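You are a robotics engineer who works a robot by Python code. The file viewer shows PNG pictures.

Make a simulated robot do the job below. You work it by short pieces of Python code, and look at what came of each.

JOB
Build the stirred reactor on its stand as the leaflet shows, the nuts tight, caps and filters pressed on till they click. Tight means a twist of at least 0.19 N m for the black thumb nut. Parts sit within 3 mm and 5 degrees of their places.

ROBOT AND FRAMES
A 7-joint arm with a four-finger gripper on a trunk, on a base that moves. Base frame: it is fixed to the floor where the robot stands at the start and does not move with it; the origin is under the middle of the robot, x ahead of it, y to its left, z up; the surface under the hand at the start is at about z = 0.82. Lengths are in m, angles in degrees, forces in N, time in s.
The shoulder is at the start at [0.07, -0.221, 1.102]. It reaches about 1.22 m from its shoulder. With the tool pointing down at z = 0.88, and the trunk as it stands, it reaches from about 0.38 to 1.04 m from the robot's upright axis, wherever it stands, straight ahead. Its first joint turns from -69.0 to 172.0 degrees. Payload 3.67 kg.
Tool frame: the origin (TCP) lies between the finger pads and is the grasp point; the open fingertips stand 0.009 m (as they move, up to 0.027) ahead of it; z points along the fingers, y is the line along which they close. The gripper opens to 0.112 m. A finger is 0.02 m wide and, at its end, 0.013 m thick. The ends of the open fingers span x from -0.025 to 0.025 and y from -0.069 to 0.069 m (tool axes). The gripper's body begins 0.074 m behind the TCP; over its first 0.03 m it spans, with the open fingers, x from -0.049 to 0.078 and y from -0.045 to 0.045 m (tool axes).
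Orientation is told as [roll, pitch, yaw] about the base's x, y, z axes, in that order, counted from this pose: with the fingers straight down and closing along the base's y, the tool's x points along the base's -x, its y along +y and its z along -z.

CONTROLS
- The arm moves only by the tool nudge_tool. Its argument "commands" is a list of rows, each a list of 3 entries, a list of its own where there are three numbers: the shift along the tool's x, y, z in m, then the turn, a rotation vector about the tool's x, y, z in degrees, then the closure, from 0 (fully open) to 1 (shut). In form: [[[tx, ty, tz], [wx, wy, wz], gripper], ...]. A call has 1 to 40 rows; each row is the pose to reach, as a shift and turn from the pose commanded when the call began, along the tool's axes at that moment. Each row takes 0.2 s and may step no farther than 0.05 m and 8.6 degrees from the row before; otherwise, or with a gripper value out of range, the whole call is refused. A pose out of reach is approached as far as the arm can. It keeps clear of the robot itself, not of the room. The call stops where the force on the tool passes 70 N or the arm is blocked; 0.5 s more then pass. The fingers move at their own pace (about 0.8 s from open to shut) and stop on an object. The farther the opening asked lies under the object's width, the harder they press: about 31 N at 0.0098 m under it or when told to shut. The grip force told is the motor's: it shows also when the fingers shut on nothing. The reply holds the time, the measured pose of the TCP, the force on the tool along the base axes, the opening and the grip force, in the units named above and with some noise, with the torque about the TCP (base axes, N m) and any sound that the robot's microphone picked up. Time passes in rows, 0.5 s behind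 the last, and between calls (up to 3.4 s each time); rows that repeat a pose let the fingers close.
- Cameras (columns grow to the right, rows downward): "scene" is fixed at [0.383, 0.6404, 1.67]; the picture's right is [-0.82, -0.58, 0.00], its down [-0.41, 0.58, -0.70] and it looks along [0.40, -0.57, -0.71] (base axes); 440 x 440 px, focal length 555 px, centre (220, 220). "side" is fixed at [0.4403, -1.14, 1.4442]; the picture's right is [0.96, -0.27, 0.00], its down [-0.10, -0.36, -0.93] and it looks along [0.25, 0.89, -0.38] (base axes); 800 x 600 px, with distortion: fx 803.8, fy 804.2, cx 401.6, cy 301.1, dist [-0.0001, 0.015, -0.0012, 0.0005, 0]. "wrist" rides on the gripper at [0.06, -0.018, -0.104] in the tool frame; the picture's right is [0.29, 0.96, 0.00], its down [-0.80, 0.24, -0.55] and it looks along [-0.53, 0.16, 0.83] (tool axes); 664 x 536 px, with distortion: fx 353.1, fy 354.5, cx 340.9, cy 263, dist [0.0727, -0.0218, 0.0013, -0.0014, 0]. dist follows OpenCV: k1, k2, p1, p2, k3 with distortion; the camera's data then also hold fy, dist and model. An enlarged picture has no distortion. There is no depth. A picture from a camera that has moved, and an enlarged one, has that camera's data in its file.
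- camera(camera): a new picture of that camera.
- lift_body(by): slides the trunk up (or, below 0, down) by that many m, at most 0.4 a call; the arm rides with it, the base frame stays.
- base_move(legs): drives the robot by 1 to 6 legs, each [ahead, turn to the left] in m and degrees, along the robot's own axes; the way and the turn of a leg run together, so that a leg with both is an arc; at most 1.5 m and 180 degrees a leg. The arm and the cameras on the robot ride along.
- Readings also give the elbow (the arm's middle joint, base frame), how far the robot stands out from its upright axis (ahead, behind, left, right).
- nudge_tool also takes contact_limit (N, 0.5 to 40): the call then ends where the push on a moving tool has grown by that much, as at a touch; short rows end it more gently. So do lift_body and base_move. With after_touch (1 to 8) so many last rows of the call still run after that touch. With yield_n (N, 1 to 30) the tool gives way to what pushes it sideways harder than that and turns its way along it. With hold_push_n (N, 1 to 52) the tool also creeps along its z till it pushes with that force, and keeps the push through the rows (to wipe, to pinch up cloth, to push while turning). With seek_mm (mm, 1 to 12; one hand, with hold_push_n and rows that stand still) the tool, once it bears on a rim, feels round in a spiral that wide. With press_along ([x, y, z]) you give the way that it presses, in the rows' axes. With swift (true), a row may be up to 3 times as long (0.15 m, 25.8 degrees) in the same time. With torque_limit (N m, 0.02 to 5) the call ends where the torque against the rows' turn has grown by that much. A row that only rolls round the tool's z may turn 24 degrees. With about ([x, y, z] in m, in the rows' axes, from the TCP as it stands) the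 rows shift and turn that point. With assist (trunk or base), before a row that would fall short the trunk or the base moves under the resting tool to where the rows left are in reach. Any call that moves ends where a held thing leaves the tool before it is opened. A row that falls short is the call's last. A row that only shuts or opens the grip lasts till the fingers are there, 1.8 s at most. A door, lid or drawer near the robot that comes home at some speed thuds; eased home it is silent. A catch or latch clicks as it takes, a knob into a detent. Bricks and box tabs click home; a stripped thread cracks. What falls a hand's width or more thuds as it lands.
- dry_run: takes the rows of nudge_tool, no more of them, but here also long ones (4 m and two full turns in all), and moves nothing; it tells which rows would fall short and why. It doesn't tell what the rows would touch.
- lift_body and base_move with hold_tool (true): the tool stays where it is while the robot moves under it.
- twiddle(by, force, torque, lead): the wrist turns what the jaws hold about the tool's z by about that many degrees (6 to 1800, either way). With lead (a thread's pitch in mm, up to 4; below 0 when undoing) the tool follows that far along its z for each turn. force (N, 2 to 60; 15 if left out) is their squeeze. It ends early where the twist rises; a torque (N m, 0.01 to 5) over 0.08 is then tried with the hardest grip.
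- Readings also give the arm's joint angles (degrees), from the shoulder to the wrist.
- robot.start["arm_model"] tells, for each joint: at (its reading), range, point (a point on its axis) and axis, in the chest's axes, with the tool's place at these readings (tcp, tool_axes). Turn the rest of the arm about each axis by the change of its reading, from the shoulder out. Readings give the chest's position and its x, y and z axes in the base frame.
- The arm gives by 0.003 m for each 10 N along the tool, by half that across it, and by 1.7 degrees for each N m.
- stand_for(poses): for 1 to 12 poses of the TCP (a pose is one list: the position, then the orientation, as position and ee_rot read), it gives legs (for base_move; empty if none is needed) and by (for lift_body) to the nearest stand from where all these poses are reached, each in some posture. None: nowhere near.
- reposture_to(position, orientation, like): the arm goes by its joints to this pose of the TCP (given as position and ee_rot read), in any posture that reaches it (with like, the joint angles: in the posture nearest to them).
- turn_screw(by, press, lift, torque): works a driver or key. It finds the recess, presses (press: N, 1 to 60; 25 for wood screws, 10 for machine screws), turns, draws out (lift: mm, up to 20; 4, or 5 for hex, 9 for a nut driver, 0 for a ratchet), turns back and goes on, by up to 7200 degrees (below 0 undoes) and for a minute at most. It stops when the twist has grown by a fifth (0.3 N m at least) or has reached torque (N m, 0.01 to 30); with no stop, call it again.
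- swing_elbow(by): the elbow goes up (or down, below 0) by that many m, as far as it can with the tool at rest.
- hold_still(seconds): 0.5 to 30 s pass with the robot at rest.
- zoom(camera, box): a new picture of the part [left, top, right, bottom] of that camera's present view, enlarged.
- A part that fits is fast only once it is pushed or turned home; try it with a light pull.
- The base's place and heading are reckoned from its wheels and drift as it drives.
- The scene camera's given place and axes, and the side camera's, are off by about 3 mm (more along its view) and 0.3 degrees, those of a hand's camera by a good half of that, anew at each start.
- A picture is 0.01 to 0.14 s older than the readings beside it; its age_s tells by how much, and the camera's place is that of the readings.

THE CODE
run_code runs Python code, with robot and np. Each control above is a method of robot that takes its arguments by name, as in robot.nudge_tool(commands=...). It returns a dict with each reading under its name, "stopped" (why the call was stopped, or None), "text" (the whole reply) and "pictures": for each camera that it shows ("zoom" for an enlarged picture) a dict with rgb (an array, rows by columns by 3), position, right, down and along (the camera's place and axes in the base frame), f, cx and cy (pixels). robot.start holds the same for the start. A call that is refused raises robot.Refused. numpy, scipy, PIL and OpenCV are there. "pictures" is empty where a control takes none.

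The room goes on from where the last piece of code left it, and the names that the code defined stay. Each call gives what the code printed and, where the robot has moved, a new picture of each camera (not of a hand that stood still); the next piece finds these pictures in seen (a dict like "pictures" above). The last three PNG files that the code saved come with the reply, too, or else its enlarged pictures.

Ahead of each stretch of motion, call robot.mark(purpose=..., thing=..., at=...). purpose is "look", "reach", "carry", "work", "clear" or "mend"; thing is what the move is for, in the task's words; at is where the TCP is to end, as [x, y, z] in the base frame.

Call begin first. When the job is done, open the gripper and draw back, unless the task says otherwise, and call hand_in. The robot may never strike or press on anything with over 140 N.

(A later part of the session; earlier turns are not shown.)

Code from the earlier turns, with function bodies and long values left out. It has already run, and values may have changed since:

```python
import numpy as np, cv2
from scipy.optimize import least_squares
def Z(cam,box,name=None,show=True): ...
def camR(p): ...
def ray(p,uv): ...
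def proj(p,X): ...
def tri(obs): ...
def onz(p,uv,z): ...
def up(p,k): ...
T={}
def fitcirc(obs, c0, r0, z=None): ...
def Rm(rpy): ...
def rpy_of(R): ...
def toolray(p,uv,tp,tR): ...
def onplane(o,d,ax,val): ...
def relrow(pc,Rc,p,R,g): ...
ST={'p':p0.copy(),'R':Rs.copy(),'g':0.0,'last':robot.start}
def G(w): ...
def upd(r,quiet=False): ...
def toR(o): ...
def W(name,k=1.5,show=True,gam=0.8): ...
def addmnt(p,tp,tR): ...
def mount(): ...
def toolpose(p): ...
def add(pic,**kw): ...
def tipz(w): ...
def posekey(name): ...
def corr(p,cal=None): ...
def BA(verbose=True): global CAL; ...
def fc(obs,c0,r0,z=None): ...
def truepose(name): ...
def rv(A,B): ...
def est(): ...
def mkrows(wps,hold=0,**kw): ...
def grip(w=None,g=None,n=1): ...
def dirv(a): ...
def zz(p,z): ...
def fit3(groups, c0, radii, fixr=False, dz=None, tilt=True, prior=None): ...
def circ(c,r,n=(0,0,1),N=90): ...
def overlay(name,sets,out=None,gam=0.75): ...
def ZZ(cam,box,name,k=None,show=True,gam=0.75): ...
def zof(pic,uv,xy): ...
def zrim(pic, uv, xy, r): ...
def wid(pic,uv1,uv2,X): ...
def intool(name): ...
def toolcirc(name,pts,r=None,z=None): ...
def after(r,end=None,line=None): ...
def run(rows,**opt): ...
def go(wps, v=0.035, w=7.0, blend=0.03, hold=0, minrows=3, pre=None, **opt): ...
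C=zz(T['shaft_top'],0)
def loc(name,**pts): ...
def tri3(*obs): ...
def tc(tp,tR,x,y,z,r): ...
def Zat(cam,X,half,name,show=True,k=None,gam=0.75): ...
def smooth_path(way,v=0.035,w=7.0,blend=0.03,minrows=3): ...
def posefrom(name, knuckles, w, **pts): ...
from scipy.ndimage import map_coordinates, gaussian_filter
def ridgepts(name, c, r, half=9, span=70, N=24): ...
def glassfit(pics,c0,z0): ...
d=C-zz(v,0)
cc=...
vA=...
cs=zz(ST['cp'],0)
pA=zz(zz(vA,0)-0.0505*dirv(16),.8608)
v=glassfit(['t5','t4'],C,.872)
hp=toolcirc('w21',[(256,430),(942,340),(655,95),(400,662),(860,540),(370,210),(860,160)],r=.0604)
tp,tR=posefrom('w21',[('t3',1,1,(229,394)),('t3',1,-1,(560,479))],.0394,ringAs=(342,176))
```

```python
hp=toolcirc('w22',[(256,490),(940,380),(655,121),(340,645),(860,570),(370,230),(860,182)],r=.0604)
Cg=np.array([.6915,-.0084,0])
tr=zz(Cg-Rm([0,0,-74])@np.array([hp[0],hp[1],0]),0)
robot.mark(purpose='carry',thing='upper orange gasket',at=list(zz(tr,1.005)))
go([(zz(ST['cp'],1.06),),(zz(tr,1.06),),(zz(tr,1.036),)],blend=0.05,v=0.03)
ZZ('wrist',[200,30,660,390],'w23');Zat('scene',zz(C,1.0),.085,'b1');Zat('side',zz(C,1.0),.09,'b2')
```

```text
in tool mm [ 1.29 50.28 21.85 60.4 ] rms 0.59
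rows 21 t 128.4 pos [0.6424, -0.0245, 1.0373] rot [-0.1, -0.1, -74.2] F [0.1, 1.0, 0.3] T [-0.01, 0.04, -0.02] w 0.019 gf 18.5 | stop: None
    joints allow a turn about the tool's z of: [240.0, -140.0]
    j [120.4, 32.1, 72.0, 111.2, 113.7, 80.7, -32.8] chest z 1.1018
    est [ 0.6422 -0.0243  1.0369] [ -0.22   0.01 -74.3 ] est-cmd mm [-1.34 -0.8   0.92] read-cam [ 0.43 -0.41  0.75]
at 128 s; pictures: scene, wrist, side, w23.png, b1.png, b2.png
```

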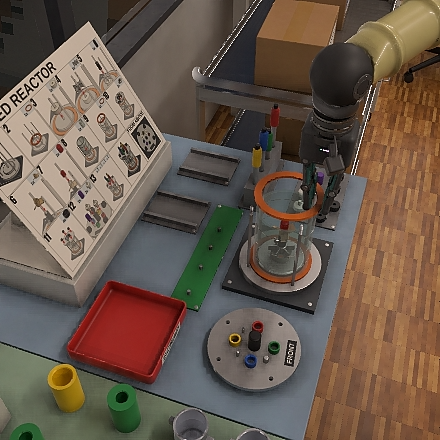

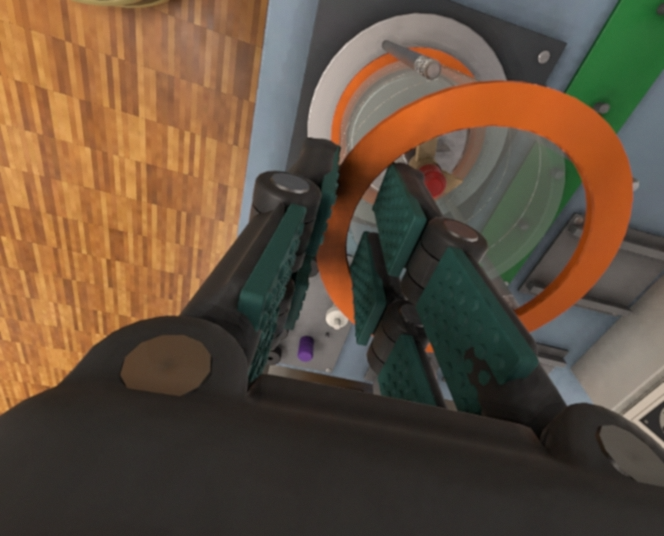

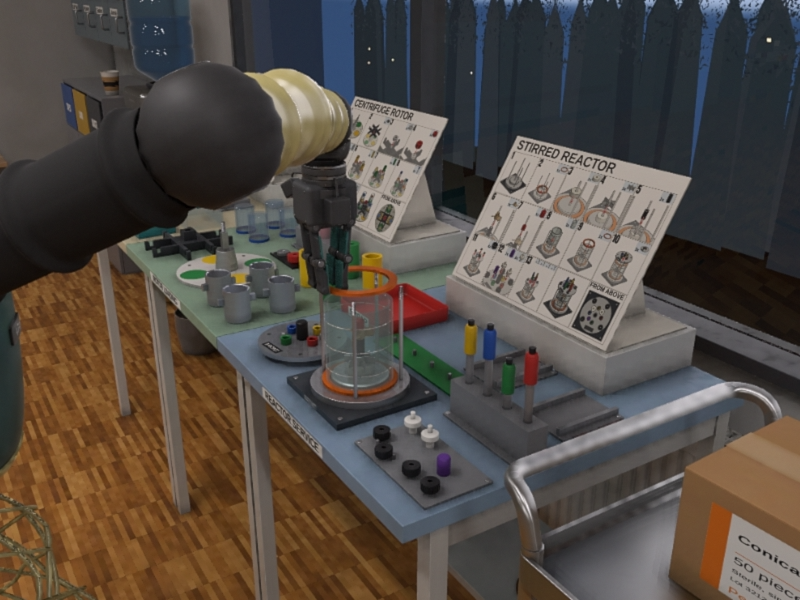

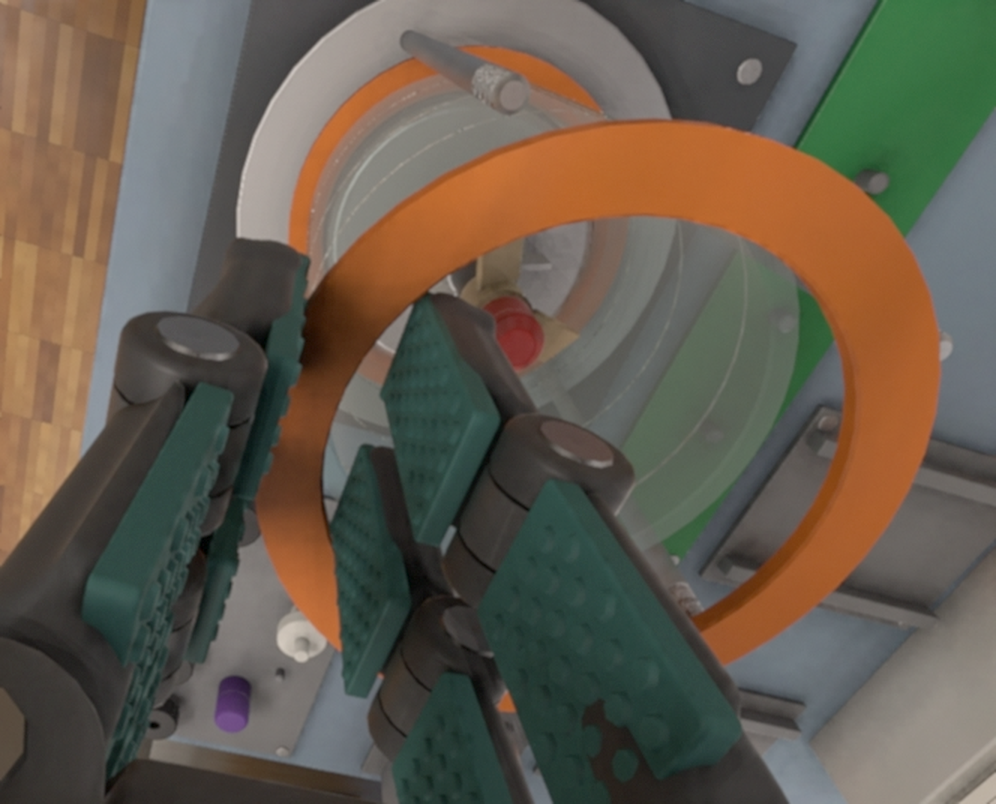

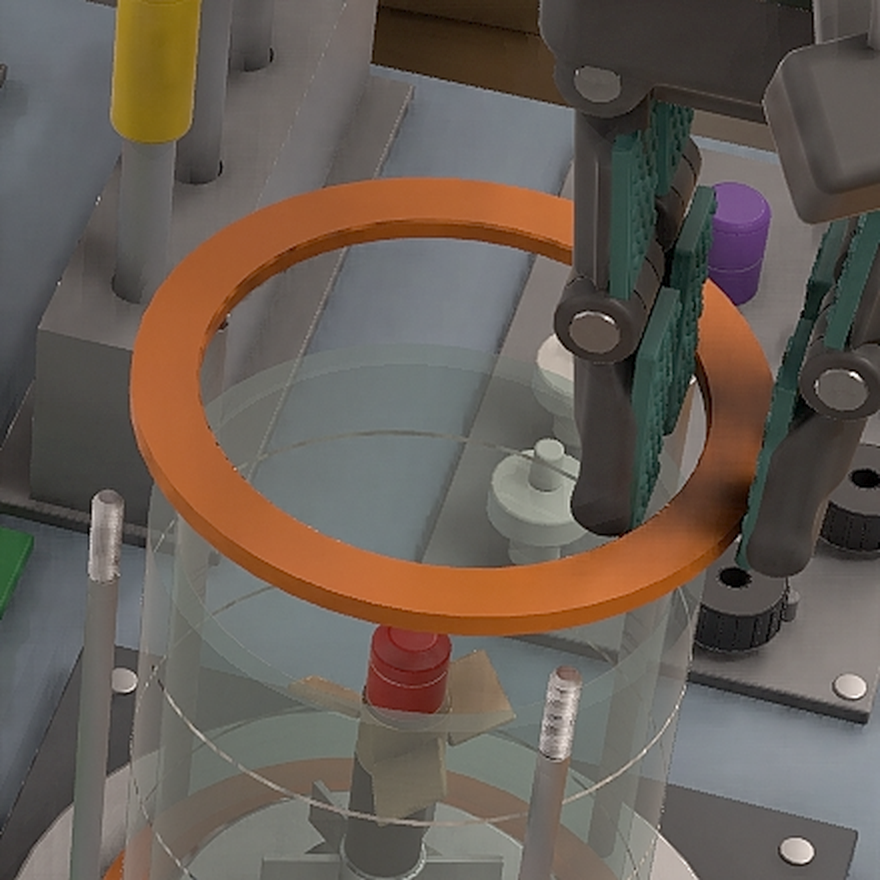

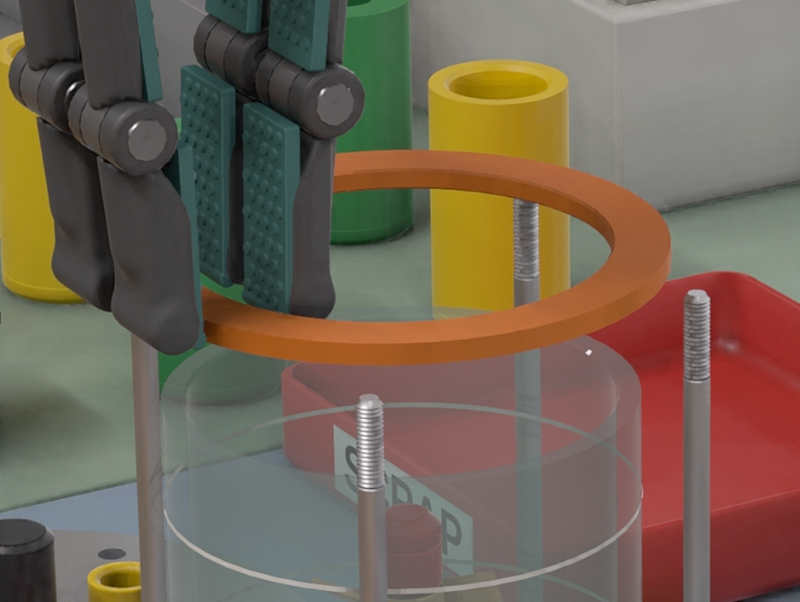

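```python
def edgepts(name,c,r,angs,feat,sign,half=12,thr=12):
    # strongest step of feat across a level circle; sign>0: feat is high inside
    q=corr(name); g=gaussian_filter(feat(q['rgb'].astype(float)),0.8); az=np.arctan2(*(q['position']-c)[[1,0]]); out=[]; cc=proj(q,c)[0]
    for a in az+np.radians(angs):
        P=lambda a:c+r*np.array([np.cos(a),np.sin(a),0]); u=proj(q,P(a))[0]; t=proj(q,P(a+.01))[0]-u; t/=np.linalg.norm(t); n=np.array([-t[1],t[0]]); n*=np.sign(n@(u-cc))
        if not(15<u[0]<g.shape[1]-15 and 15<u[1]<g.shape[0]-15): continue
        s=np.arange(-half,half+.01,.25); pr=sum(map_coordinates(g,[u[1]+s*n[1]+k*t[1]-.5,u[0]+s*n[0]+k*t[0]-.5],order=1) for k in (-2,0,2))/3
        sc=sign*(pr[:-12]-pr[12:]); i=sc.argmax()
        if sc[i]>thr and 0<i<len(sc)-1: out.append(tuple(u+s[6+i]*n))
    return out
orange=lambda im:255*(im[...,0]-im[...,2])/(im.sum(2)+30)
def fitrob(groups,c0,radii,dz,tilt=True):
    rays=[[ray(corr(p),uv) for p,pts in g for uv in pts] for g in groups]
    def res(v):
        n=np.array([v[3],v[4],1.]) if tilt else np.array([0,0,1.]); n/=np.linalg.norm(n); out=[]
        for i,g in enumerate(rays):
            c=v[:3]+n*dz[i]
            for o,d in g:
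                X=o+d*((c-o)@n)/(d@n); rad=(X-c)/np.linalg.norm(X-c); m=np.cross(np.cross(n,rad),d); m/=np.linalg.norm(m)
                out.append((np.linalg.norm(X-c)-radii[i])*abs(m@rad)*1000)
        return np.array(out+[v[3]*1e-2,v[4]*1e-2])
    s=least_squares(res,np.r_[c0,0,0],x_scale=.001,loss='cauchy',f_scale=.3); return s.x,np.median(np.abs(s.fun)),len(s.fun)
def ringfit(pics,c0):
    c=np.array(c0,float); far=np.linspace(100,260,30); near=np.linspace(-80,80,30)
    for half in (14,8):
        g=[[(n,edgepts(n,c,.0604,far,orange,1,half)) for n in pics],[(n,edgepts(n,c,.0484,near,orange,-1,half)) for n in pics],
           [(n,edgepts(n,c-[0,0,.005],.0604,near,orange,1,half)) for n in pics],[(n,edgepts(n,c-[0,0,.005],.0484,far,orange,-1,half)) for n in pics]]
        v,m,N=fitrob(g,c,[.0604,.0484,.0604,.0484],[0,0,-.005,-.005]); c=v[:3]
    print('ring top centre',c,'lean deg',np.round(np.degrees(v[3:5]),2),'median',round(m,2),N,'off mm',np.round((c-C)[:2]*1000,2)); return v
v=ringfit(['b1','b2'],ST['ep']+ST['eR']@np.array([.001,.0503,.022]))
```

```text
ring top centre [ 0.6908 -0.0106  1.0141] lean deg [-0.52 -0.06] median 0.15 176 off mm [-0.99 -1.88]
at 128 s; pictures: none, as the robot has not moved
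```

```python
tr=zz(ST['cp'],0)+[.0004,.0017,0]
go([(zz(tr,1.033),),(zz(tr,1.0075),)],v=0.005,blend=0.002,contact_limit=4)
Zat('scene',zz(C,.985),.085,'t1');Zat('side',zz(C,.985),.09,'t2')
v=ringfit(['t1','t2'],ST['ep']+ST['eR']@np.array([.001,.0503,.0225]))
```

```text
rows 8 t 130.2 pos [0.6436, -0.0224, 1.0087] rot [-0.1, -0.1, -74.2] F [0.0, -0.2, -0.2] T [0.03, 0.01, -0.02] w 0.019 gf 18.3 | stop: None
    joints allow a turn about the tool's z of: [240.0, -140.0]
    j [118.8, 31.8, 70.6, 112.0, 111.7, 78.6, -32.0] chest z 1.1018
    est [ 0.6429 -0.022   1.0084] [ -0.09  -0.1  -74.22] est-cmd mm [-1.06 -0.25  0.86] read-cam [ 1.47 -0.72  0.68]
ring top centre [ 0.6919 -0.009   0.9843] lean deg [-0.54 -0.04] median 0.16 172 off mm [ 0.09 -0.31]
at 130 s; pictures: scene, wrist, side, t1.png, t2.png
```

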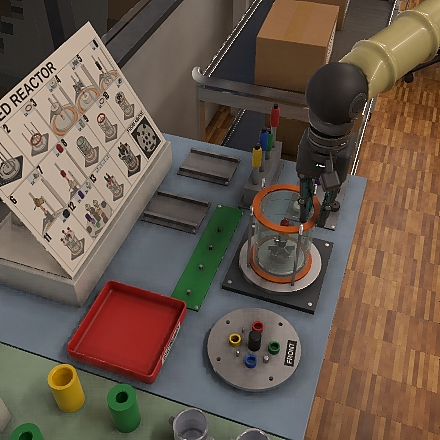

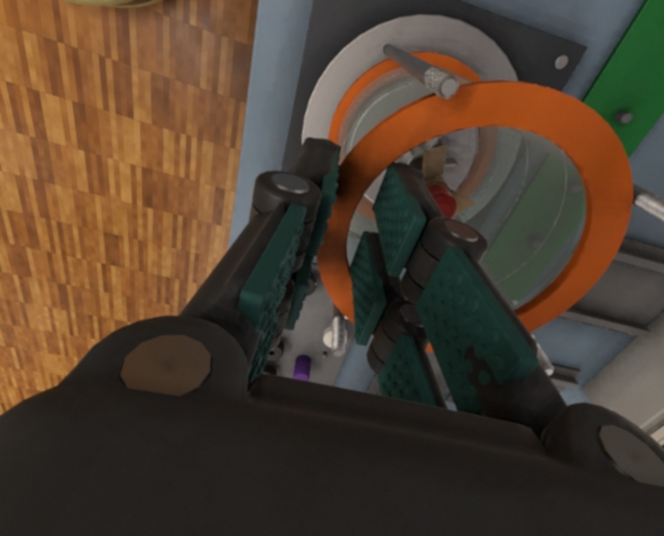

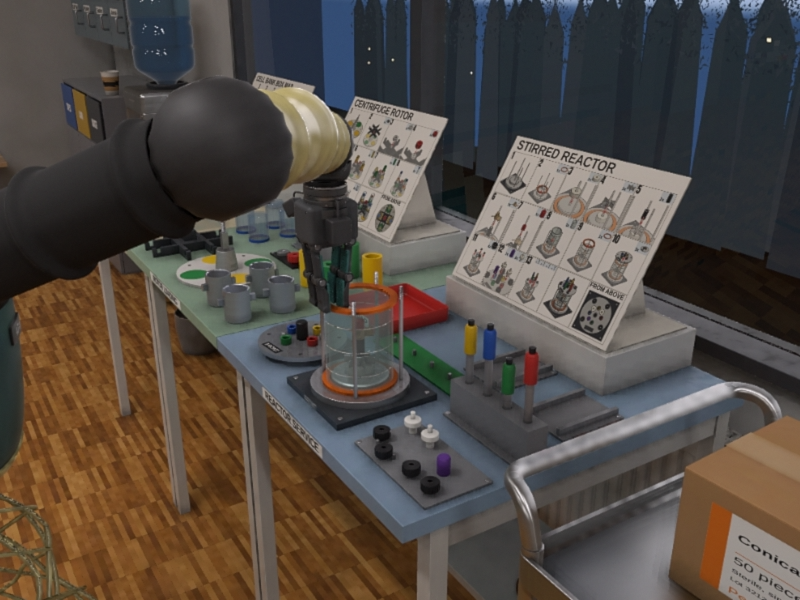

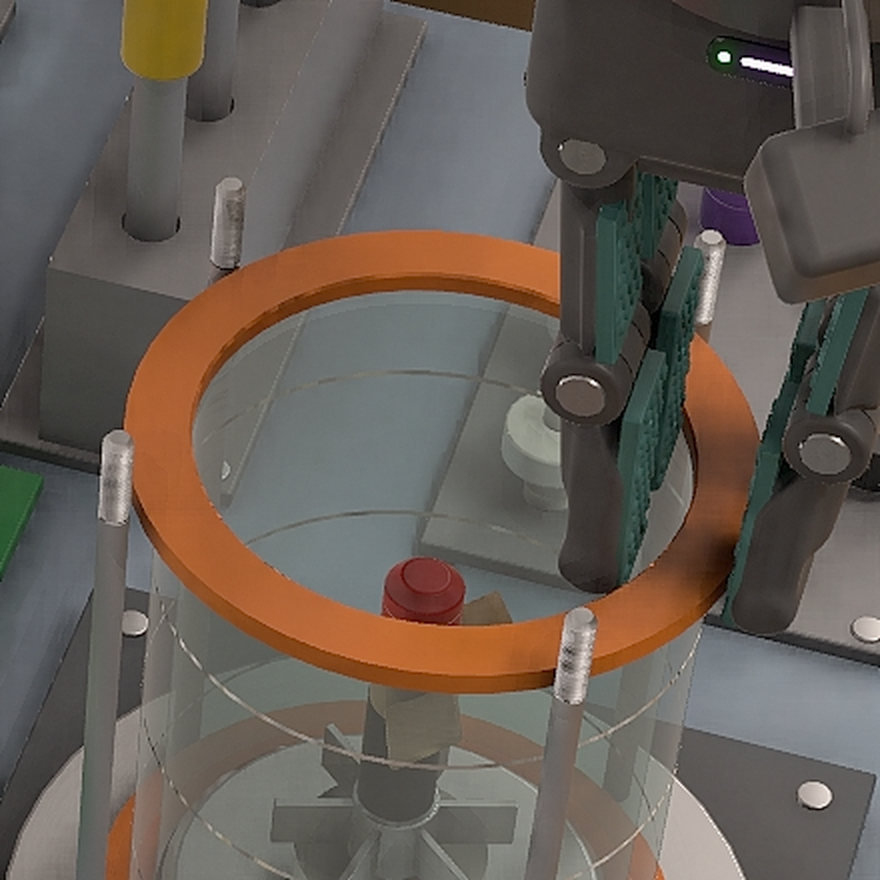

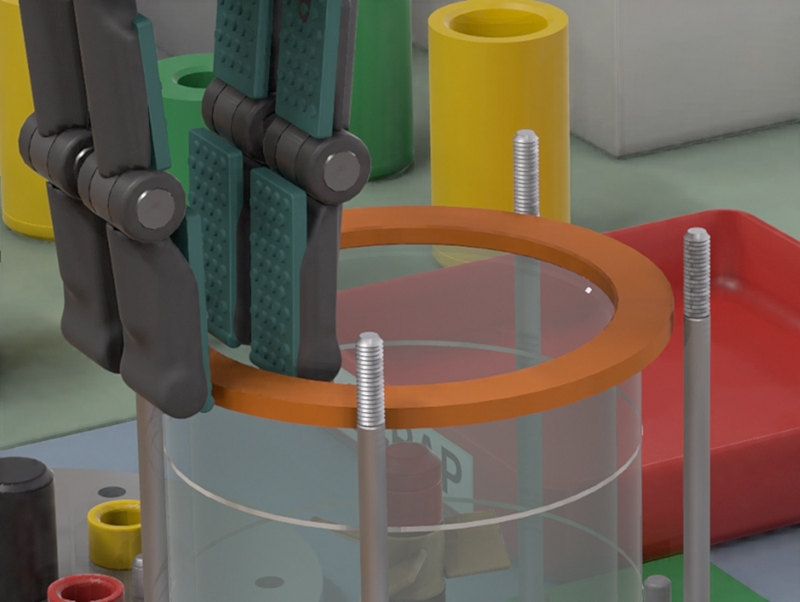

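```python
run([[[0,0,.0012],[0,0,0],ST['g']],[[0,0,.0022],[0,0,0],ST['g']]])
robot.mark(purpose='clear',thing='upper orange gasket',at=list(zz(tr,1.045)))
go([(zz(tr,1.045),)],v=0.015,pre=0.030)
Zat('scene',zz(C,.985),.085,'t1',show=False);Zat('side',zz(C,.985),.09,'t2',show=False)
v=ringfit(['t1','t2'],zz(C,.9823))
def pose2d(P,names=('FL','FR','BL','BR')):
    M=np.array([.066*dirv(a)[:2] for a in (125,-125,35,-35)]); P=np.array(P)[:,:2]
    s=least_squares(lambda v:((M@np.array([[np.cos(v[2]),np.sin(v[2])],[-np.sin(v[2]),np.cos(v[2])]])+v[:2]-P)*1000).ravel(),[*P.mean(0),.3],x_scale=.001)
    print('centre',s.x[:2],'heading',round(np.degrees(s.x[2]),2),'res',np.round(s.fun,2)); return np.array([s.x[0],s.x[1],0]),np.degrees(s.x[2])
Cs,Hs=pose2d([T[k+'_top'] for k in ('FL','FR','BL','BR')])
Cl,Hl=pose2d([T['h'+k] for k in ('FL','FR','BL','BR')])
LID={}
for k in ('knob_top','pgreen','pred','pyellow','pblue','pinP','pinL','pinR','hFL'):
    d=T[k]-Cl; LID[k]=np.array([d@dirv(Hl),d@dirv(Hl+90),T[k][2]-T['hFL'][2]]); print(k,np.round(LID[k]*1000,1),round(np.hypot(*d[:2])*1000,1),round(np.degrees(np.arctan2(d[1],d[0]))-Hl,1))
print(T['hFL'][2],'hole d',wid('c5',(577,679),(616,679),T['hFL']),'knob d',wid('s6',(306,200),(381,200),T['knob_top']),'lid underside',zrim('s6',(340,402),Cl,.080))
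yl=-74+Hl-Hs; pl=zz(Cl,.8785)
robot.mark(purpose='reach',thing='lid',at=list(pl))
go([(zz(pl,1.05),yl,G(.036)),(zz(pl,.93),),(pl,)],blend=0.06,v=0.03)
ZZ('wrist',[100,0,600,380],'w24',k=2);Zat('scene',zz(Cl,.85),.095,'b3')
```

```text
rows 2 t 130.7 pos [0.6423, -0.0232, 1.0066] rot [-0.1, -0.1, -74.2] F [0.4, -0.4, 0.2] T [-0.01, 0.03, 0.02] w 0.019 gf 18.7 | stop: None
    joints allow a turn about the tool's z of: [240.0, -140.0]
    j [118.8, 31.8, 70.5, 112.0, 111.6, 78.5, -32.0] chest z 1.1018
    est [ 0.6434 -0.0233  1.0062] [ -0.17   0.02 -74.26] est-cmd mm [-0.56 -1.53  0.89] read-cam [-2.13  0.25  0.82]
rows 6 t 132.6 pos [0.644, -0.0224, 1.0472] rot [-0.1, -0.1, -74.2] F [-0.5, 0.2, -0.7] T [-0.01, -0.01, 0.01] w 0.0302 gf 0.1 | stop: None
    joints allow a turn about the tool's z of: [240.0, -140.0]
    j [121.1, 31.8, 72.1, 110.5, 114.6, 81.1, -33.2] chest z 1.1018
    est [ 0.6445 -0.0222  1.047 ] [ -0.12  -0.08 -74.28] est-cmd mm [ 0.58 -0.36  2.01] read-cam [-1.01 -0.49  0.38]
ring top centre [ 0.6919 -0.0093  0.9825] lean deg [-0.12 -0.05] median 0.18 214 off mm [ 0.1  -0.62]
centre [ 0.6919 -0.0086] heading 16.14 res [ 0.11  0.1   0.2   0.   -0.19  0.16 -0.12 -0.26]
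centre [0.629 0.182] heading 22.85 res [ 0.08 -0.    0.01  0.01 -0.05 -0.04 -0.04  0.02]
knob_top [-0.1  0.2 33.7] 0.3 121.2
pgreen [-34.   -0.1  11.5] 34.0 -179.9
pred [ -0.1 -34.1  11.5] 34.1 -90.2
pyellow [33.8  0.  11.6] 33.8 0.0
pblue [ 0.  34.  11.4] 34.0 89.9
pinP [-24.3  23.8  10.7] 34.0 135.6
pinL [23.8 23.9 10.9] 33.7 45.1
pinR [ 23.9 -24.2  10.5] 34.0 -45.4
hFL [-37.9  54.1   0. ] 66.1 125.0
0.8374196782328946 hole d 0.007605775979877381 knob d 0.022186831462840135 lid underside 0.8291212954464325
rows 17 t 136.5 pos [0.6298, 0.1815, 0.8802] rot [0.0, 0.0, -67.2] F [0.6, -1.0, 0.1] T [0.01, 0.0, 0.01] w 0.0361 gf 0.0 | stop: None
    joints allow a turn about the tool's z of: [230.0, -140.0]
    j [109.4, 8.7, 68.6, 101.5, 106.2, 69.0, -26.6] chest z 1.1042
    est [0.6299 0.1815 0.8796] [  0.02  -0.07 -67.29] est-cmd mm [ 0.91 -0.52  1.08] read-cam [-0.18  0.06  1.24]
at 136 s; pictures: scene, wrist, side, w24.png, b3.png
```

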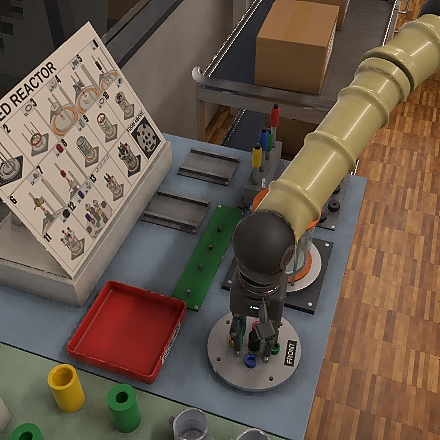

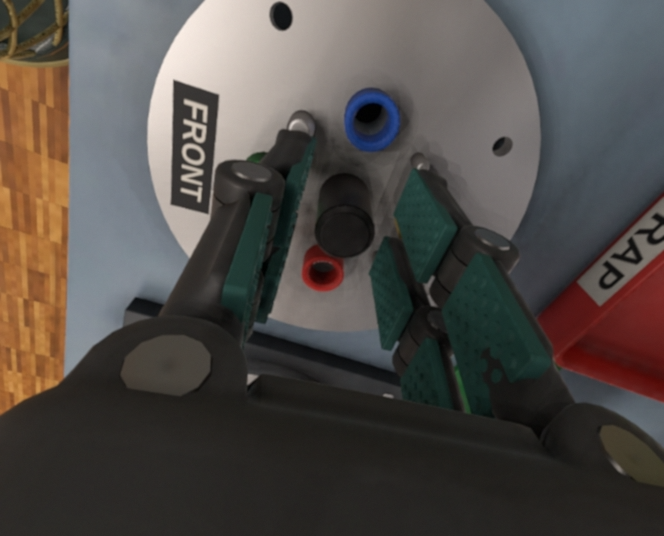

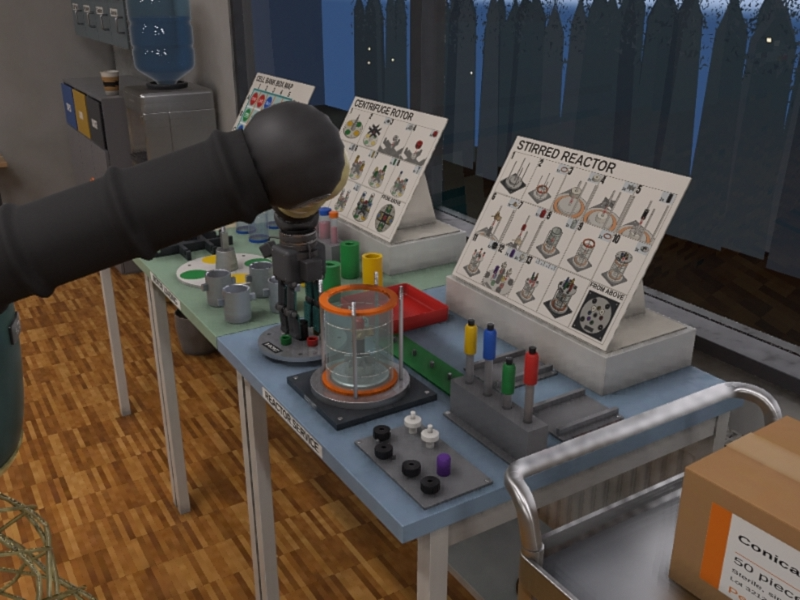

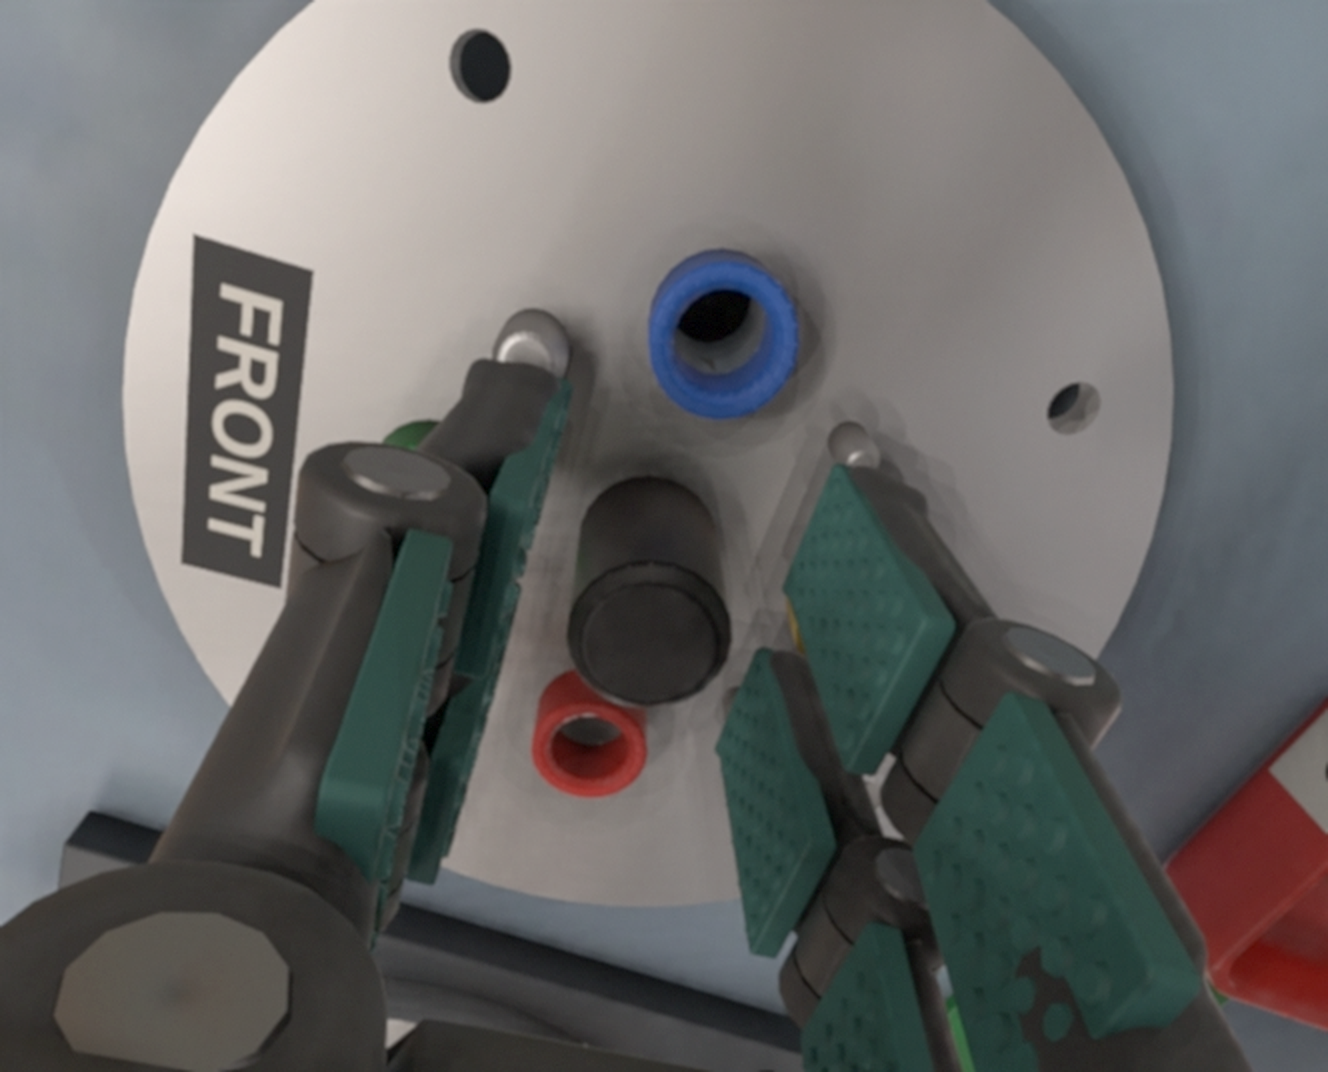

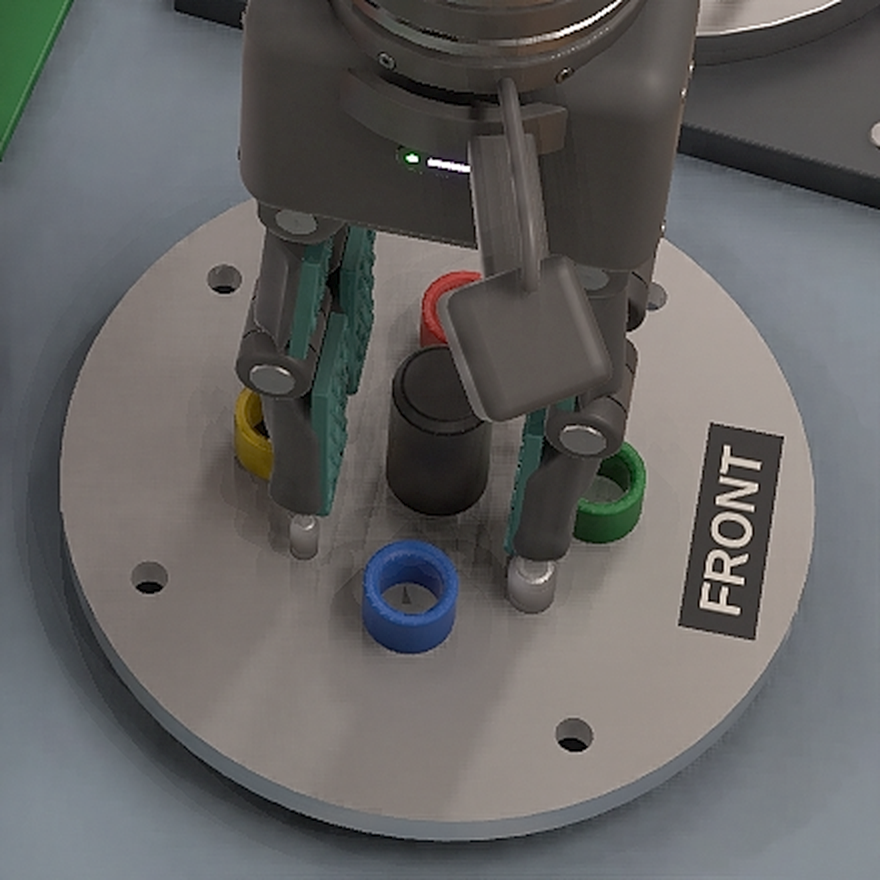

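```python
tp,tR=posefrom('w24',[('b3',1,1,(272,377)),('b3',1,-1,(582,438))],.0361,hFL=(480,65),hBL=(1073,408),pblue=(724,341),pred=(588,746),knob_top=(650,640))
print(tR.T@(T['knob_top']-tp)*1000)
grip(0.009)
cc=zz(Cs+[.0006,.0004,0],0)
robot.mark(purpose='carry',thing='lid',at=list(zz(cc,1.033)))
go([(zz(ST['cp'],1.095),),(zz(cc,1.095),-74),(zz(cc,1.0585),-74)],blend=0.04,v=0.025)
Zat('scene',zz(C,1.015),.09,'b4');Zat('side',zz(C,1.015),.095,'b5');ZZ('wrist',[100,0,600,380],'w25',k=2)
```

```text
loc [0.6299 0.1817 0.88  ] [  0.03  -0.09 -67.27] shift mm [-0.07  0.28  1.04] max res 1.2 true-cmd [ 0.93 -0.27  1.52]
[ 0.8671 -0.9079  8.9117]
t 137.0 pos [0.6302, 0.1825, 0.8799] rot [-0.1, 0.0, -67.2] F [-0.9, -0.9, -0.6] T [-0.01, 0.03, 0.01] w 0.0191 gf 30.9 | stop: None
    mean force: [-0.32, -0.39, 0.15] / joints allow a turn about the tool's z of: [230.0, -140.0]
    j [109.4, 8.7, 68.6, 101.5, 106.3, 69.0, -26.6] chest z 1.1042
    est [0.6298 0.1821 0.8797] [  0.09   0.05 -67.21] est-cmd mm [0.81 0.13 1.19] read-cam [0.84 0.76 0.42]
rows 23 t 141.8 pos [0.6938, -0.0086, 1.0583] rot [0.0, 0.2, -74.0] F [0.0, 0.2, -7.2] T [-0.02, 0.04, -0.02] w 0.0191 gf 30.9 | stop: None
    joints allow a turn about the tool's z of: [240.0, -140.0]
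    j [119.4, 28.9, 72.8, 102.8, 114.7, 82.7, -37.5] chest z 1.1042
    est [ 0.6934 -0.009   1.0592] [ -0.04   0.15 -74.09] est-cmd mm [ 0.87 -0.73  0.72] read-cam [ 0.8   0.76 -1.84]
at 142 s; pictures: scene, wrist, side, b4.png, b5.png, w25.png
```

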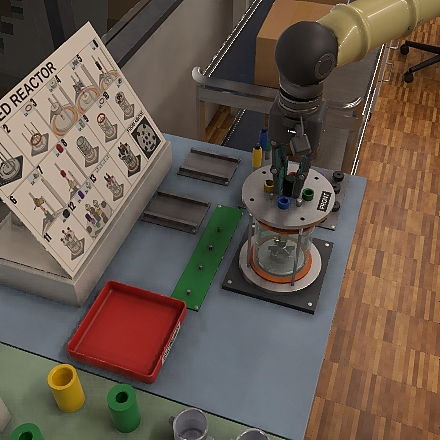

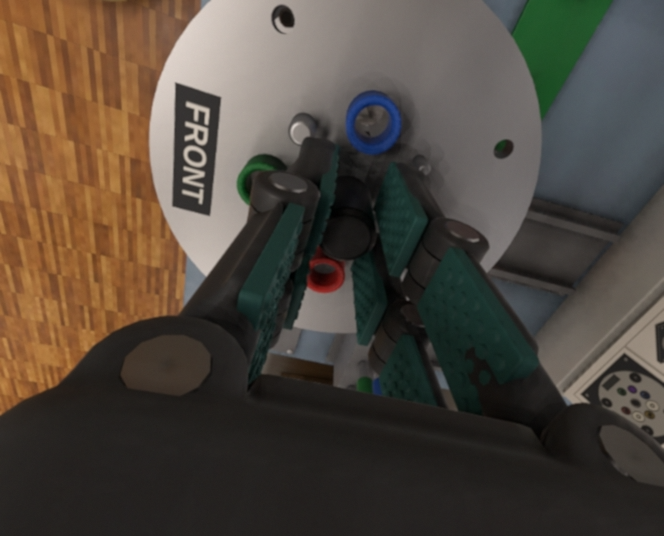

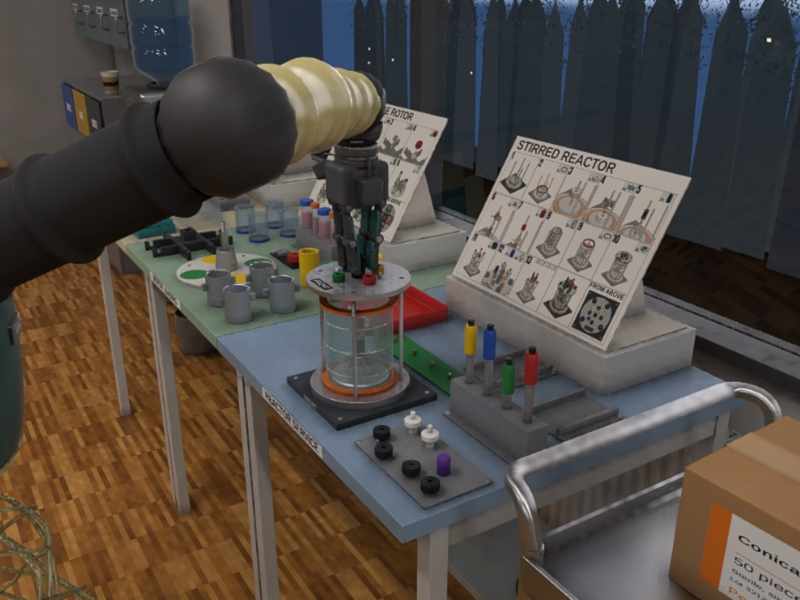

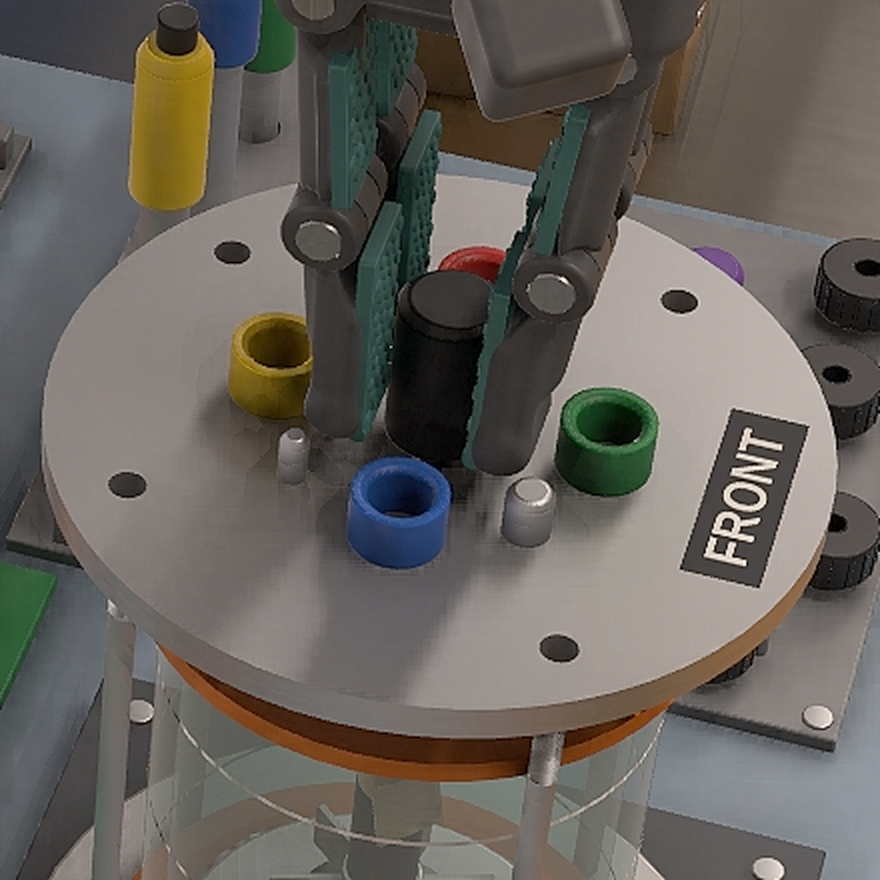

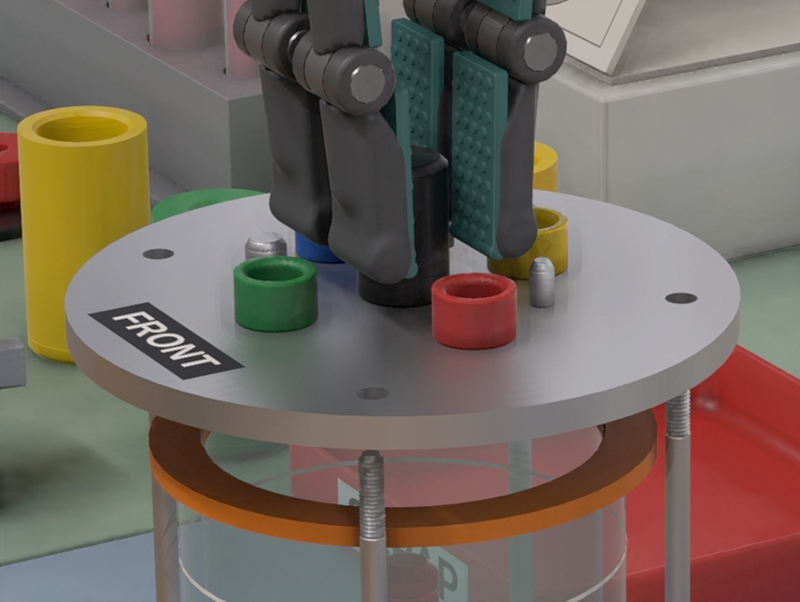

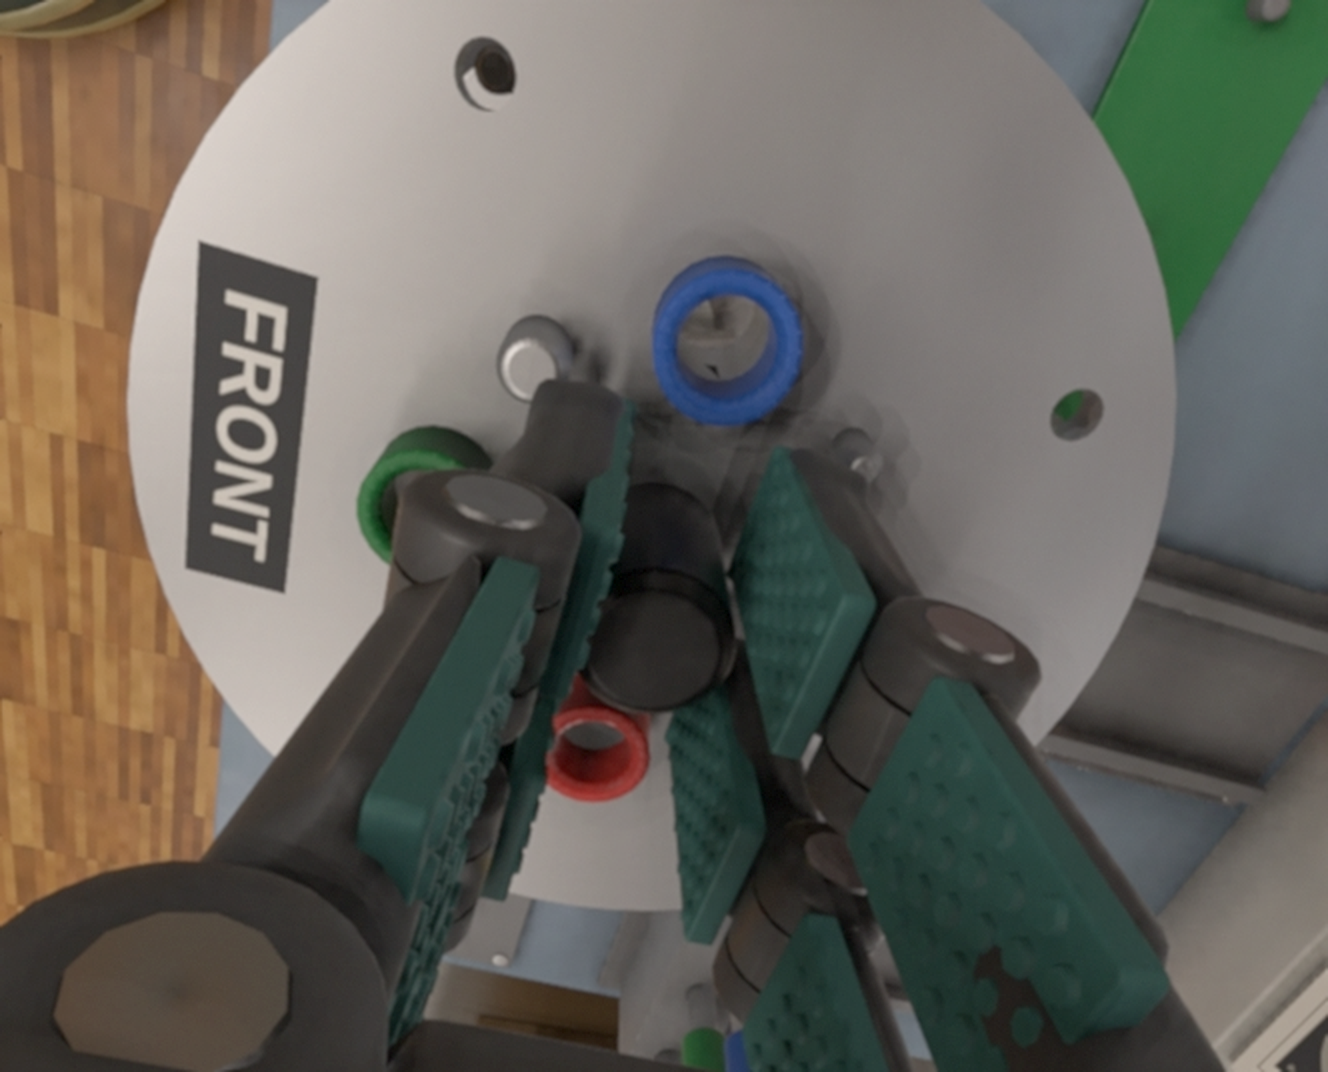

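```python
H=[tri3(('b4',(559,648)),('b5',(158,254))),tri3(('b4',(679,301)),('b5',(372,393))),None,tri3(('b4',(232,252)),('b5',(681,298)))]
H[2]=onz(corr('b4'),(127,484),H[0][2]+H[3][2]-H[1][2])
c,h=pose2d(H); print((c-Cs)*1000,h-Hs)
```

```text
tri [0.6414 0.0322 1.0176] [0.03, 0.03]
tri [ 0.6712 -0.0715  1.0174] [0.07, 0.07]
tri [ 0.7552 -0.0306  1.0172] [0.11, 0.11]
centre [ 0.6928 -0.0092] heading 16.0 res [ 0.12  0.11  0.1  -0.06 -0.16  0.04 -0.06 -0.09]
[ 0.8416 -0.5426  0.    ] -0.14577549746493546
at 142 s; pictures: none, as the robot has not moved
```

```python
cc=zz(ST['cp'],0)+[-.0006,.0003,0]
go([(zz(cc,1.055),-73.9),(zz(cc,1.0285),-73.9)],v=0.003,blend=0.001,contact_limit=10)
Zat('scene',zz(C,.99),.09,'t1');Zat('side',zz(C,.99),.095,'t2')
```

```text
rows 13 t 144.5 pos [0.6922, -0.0071, 1.0326] rot [0.0, 0.2, -74.0] F [0.4, -1.0, -0.3] T [0.0, -0.02, -0.02] w 0.0191 gf 31.0 | stop: None
    joints allow a turn about the tool's z of: [240.0, -140.0]
    j [117.7, 28.8, 72.3, 103.7, 112.9, 81.3, -36.7] chest z 1.1021
    est [ 0.6927 -0.0077  1.0326] [ -0.     0.11 -73.96] est-cmd mm [0.78 0.29 4.13] read-cam [-1.02  1.11 -0.05]
at 145 s; pictures: scene, wrist, side, t1.png, t2.png
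```

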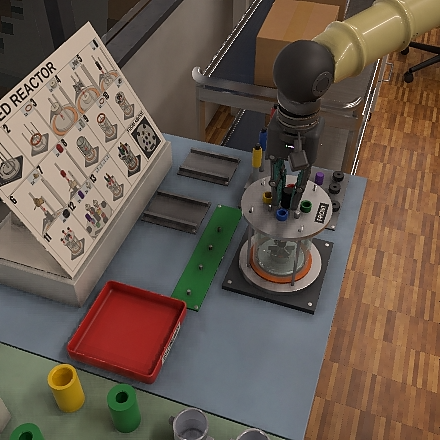

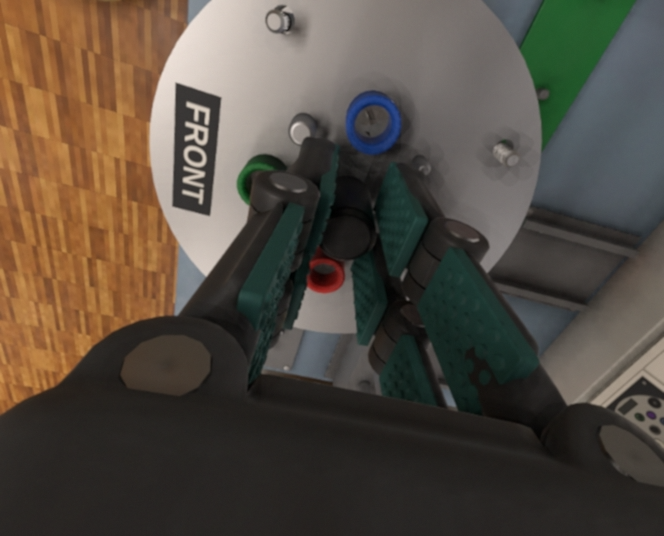

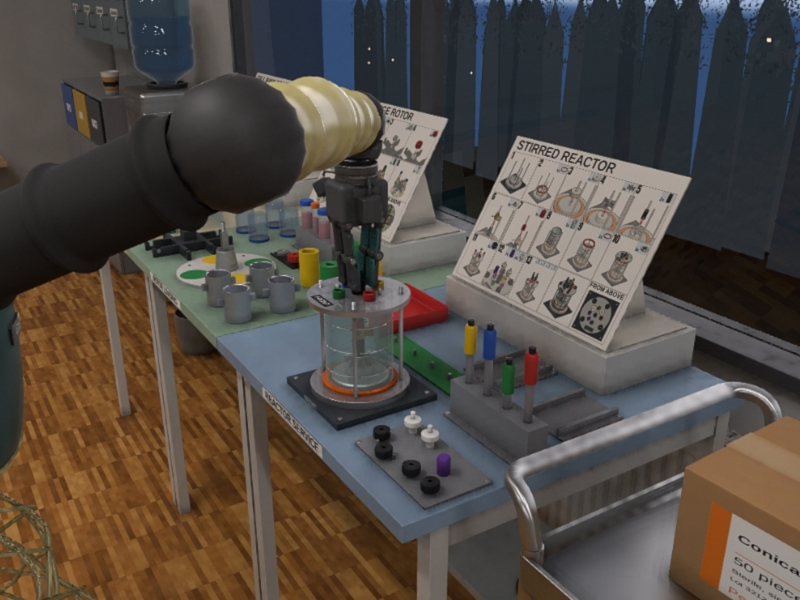

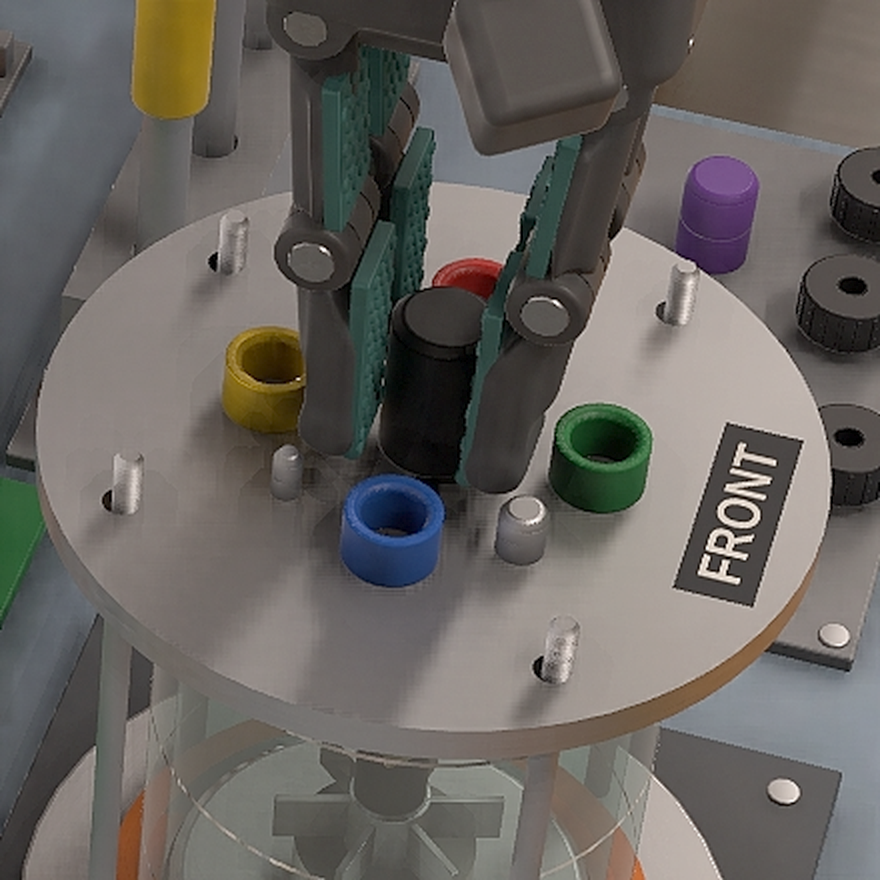

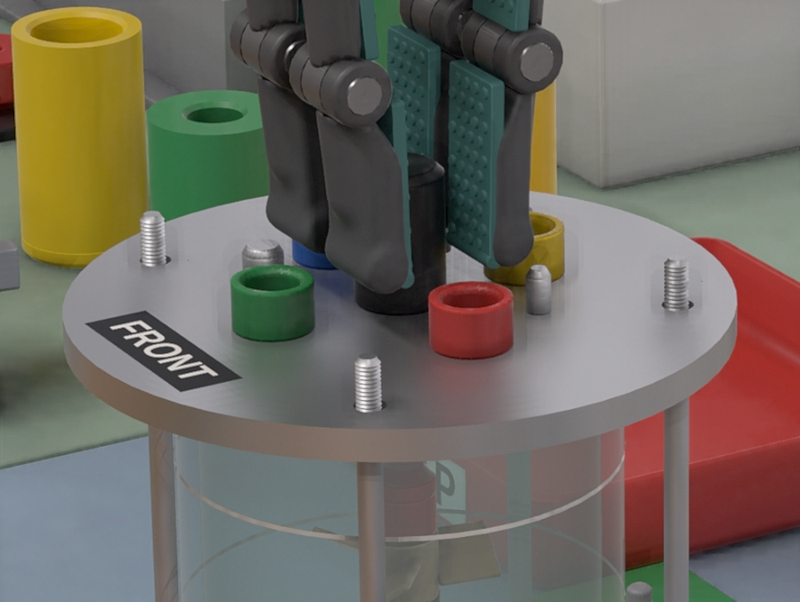

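```python
Zat('side',(T['nut1']+T['nut2'])/2+[.02,0,-.005],.065,'n1');Zat('side',(T['nut4']+T['purple'])/2+[-.01,0,-.005],.06,'n2');Zat('scene',(T['nut4']+T['purple'])/2+[0,.02,-.005],.06,'n3')
for k in ('nut1','nut2','nut3','nut4','filt1','filt2','purple','trayS1','trayS2'): print(k,T[k])
```

```text
nut1 [ 0.6872 -0.1656  0.8396]
nut2 [ 0.6777 -0.2127  0.8396]
nut3 [ 0.7027 -0.2637  0.8395]
nut4 [ 0.7151 -0.307   0.8396]
filt1 [ 0.7356 -0.1606  0.8577]
filt2 [ 0.7479 -0.2038  0.8577]
purple [ 0.7459 -0.271   0.8495]
trayS1 [ 0.6543 -0.1642  0.8245]
trayS2 [ 0.7964 -0.3035  0.8241]
at 145 s; pictures: n1.png, n2.png, n3.png
```

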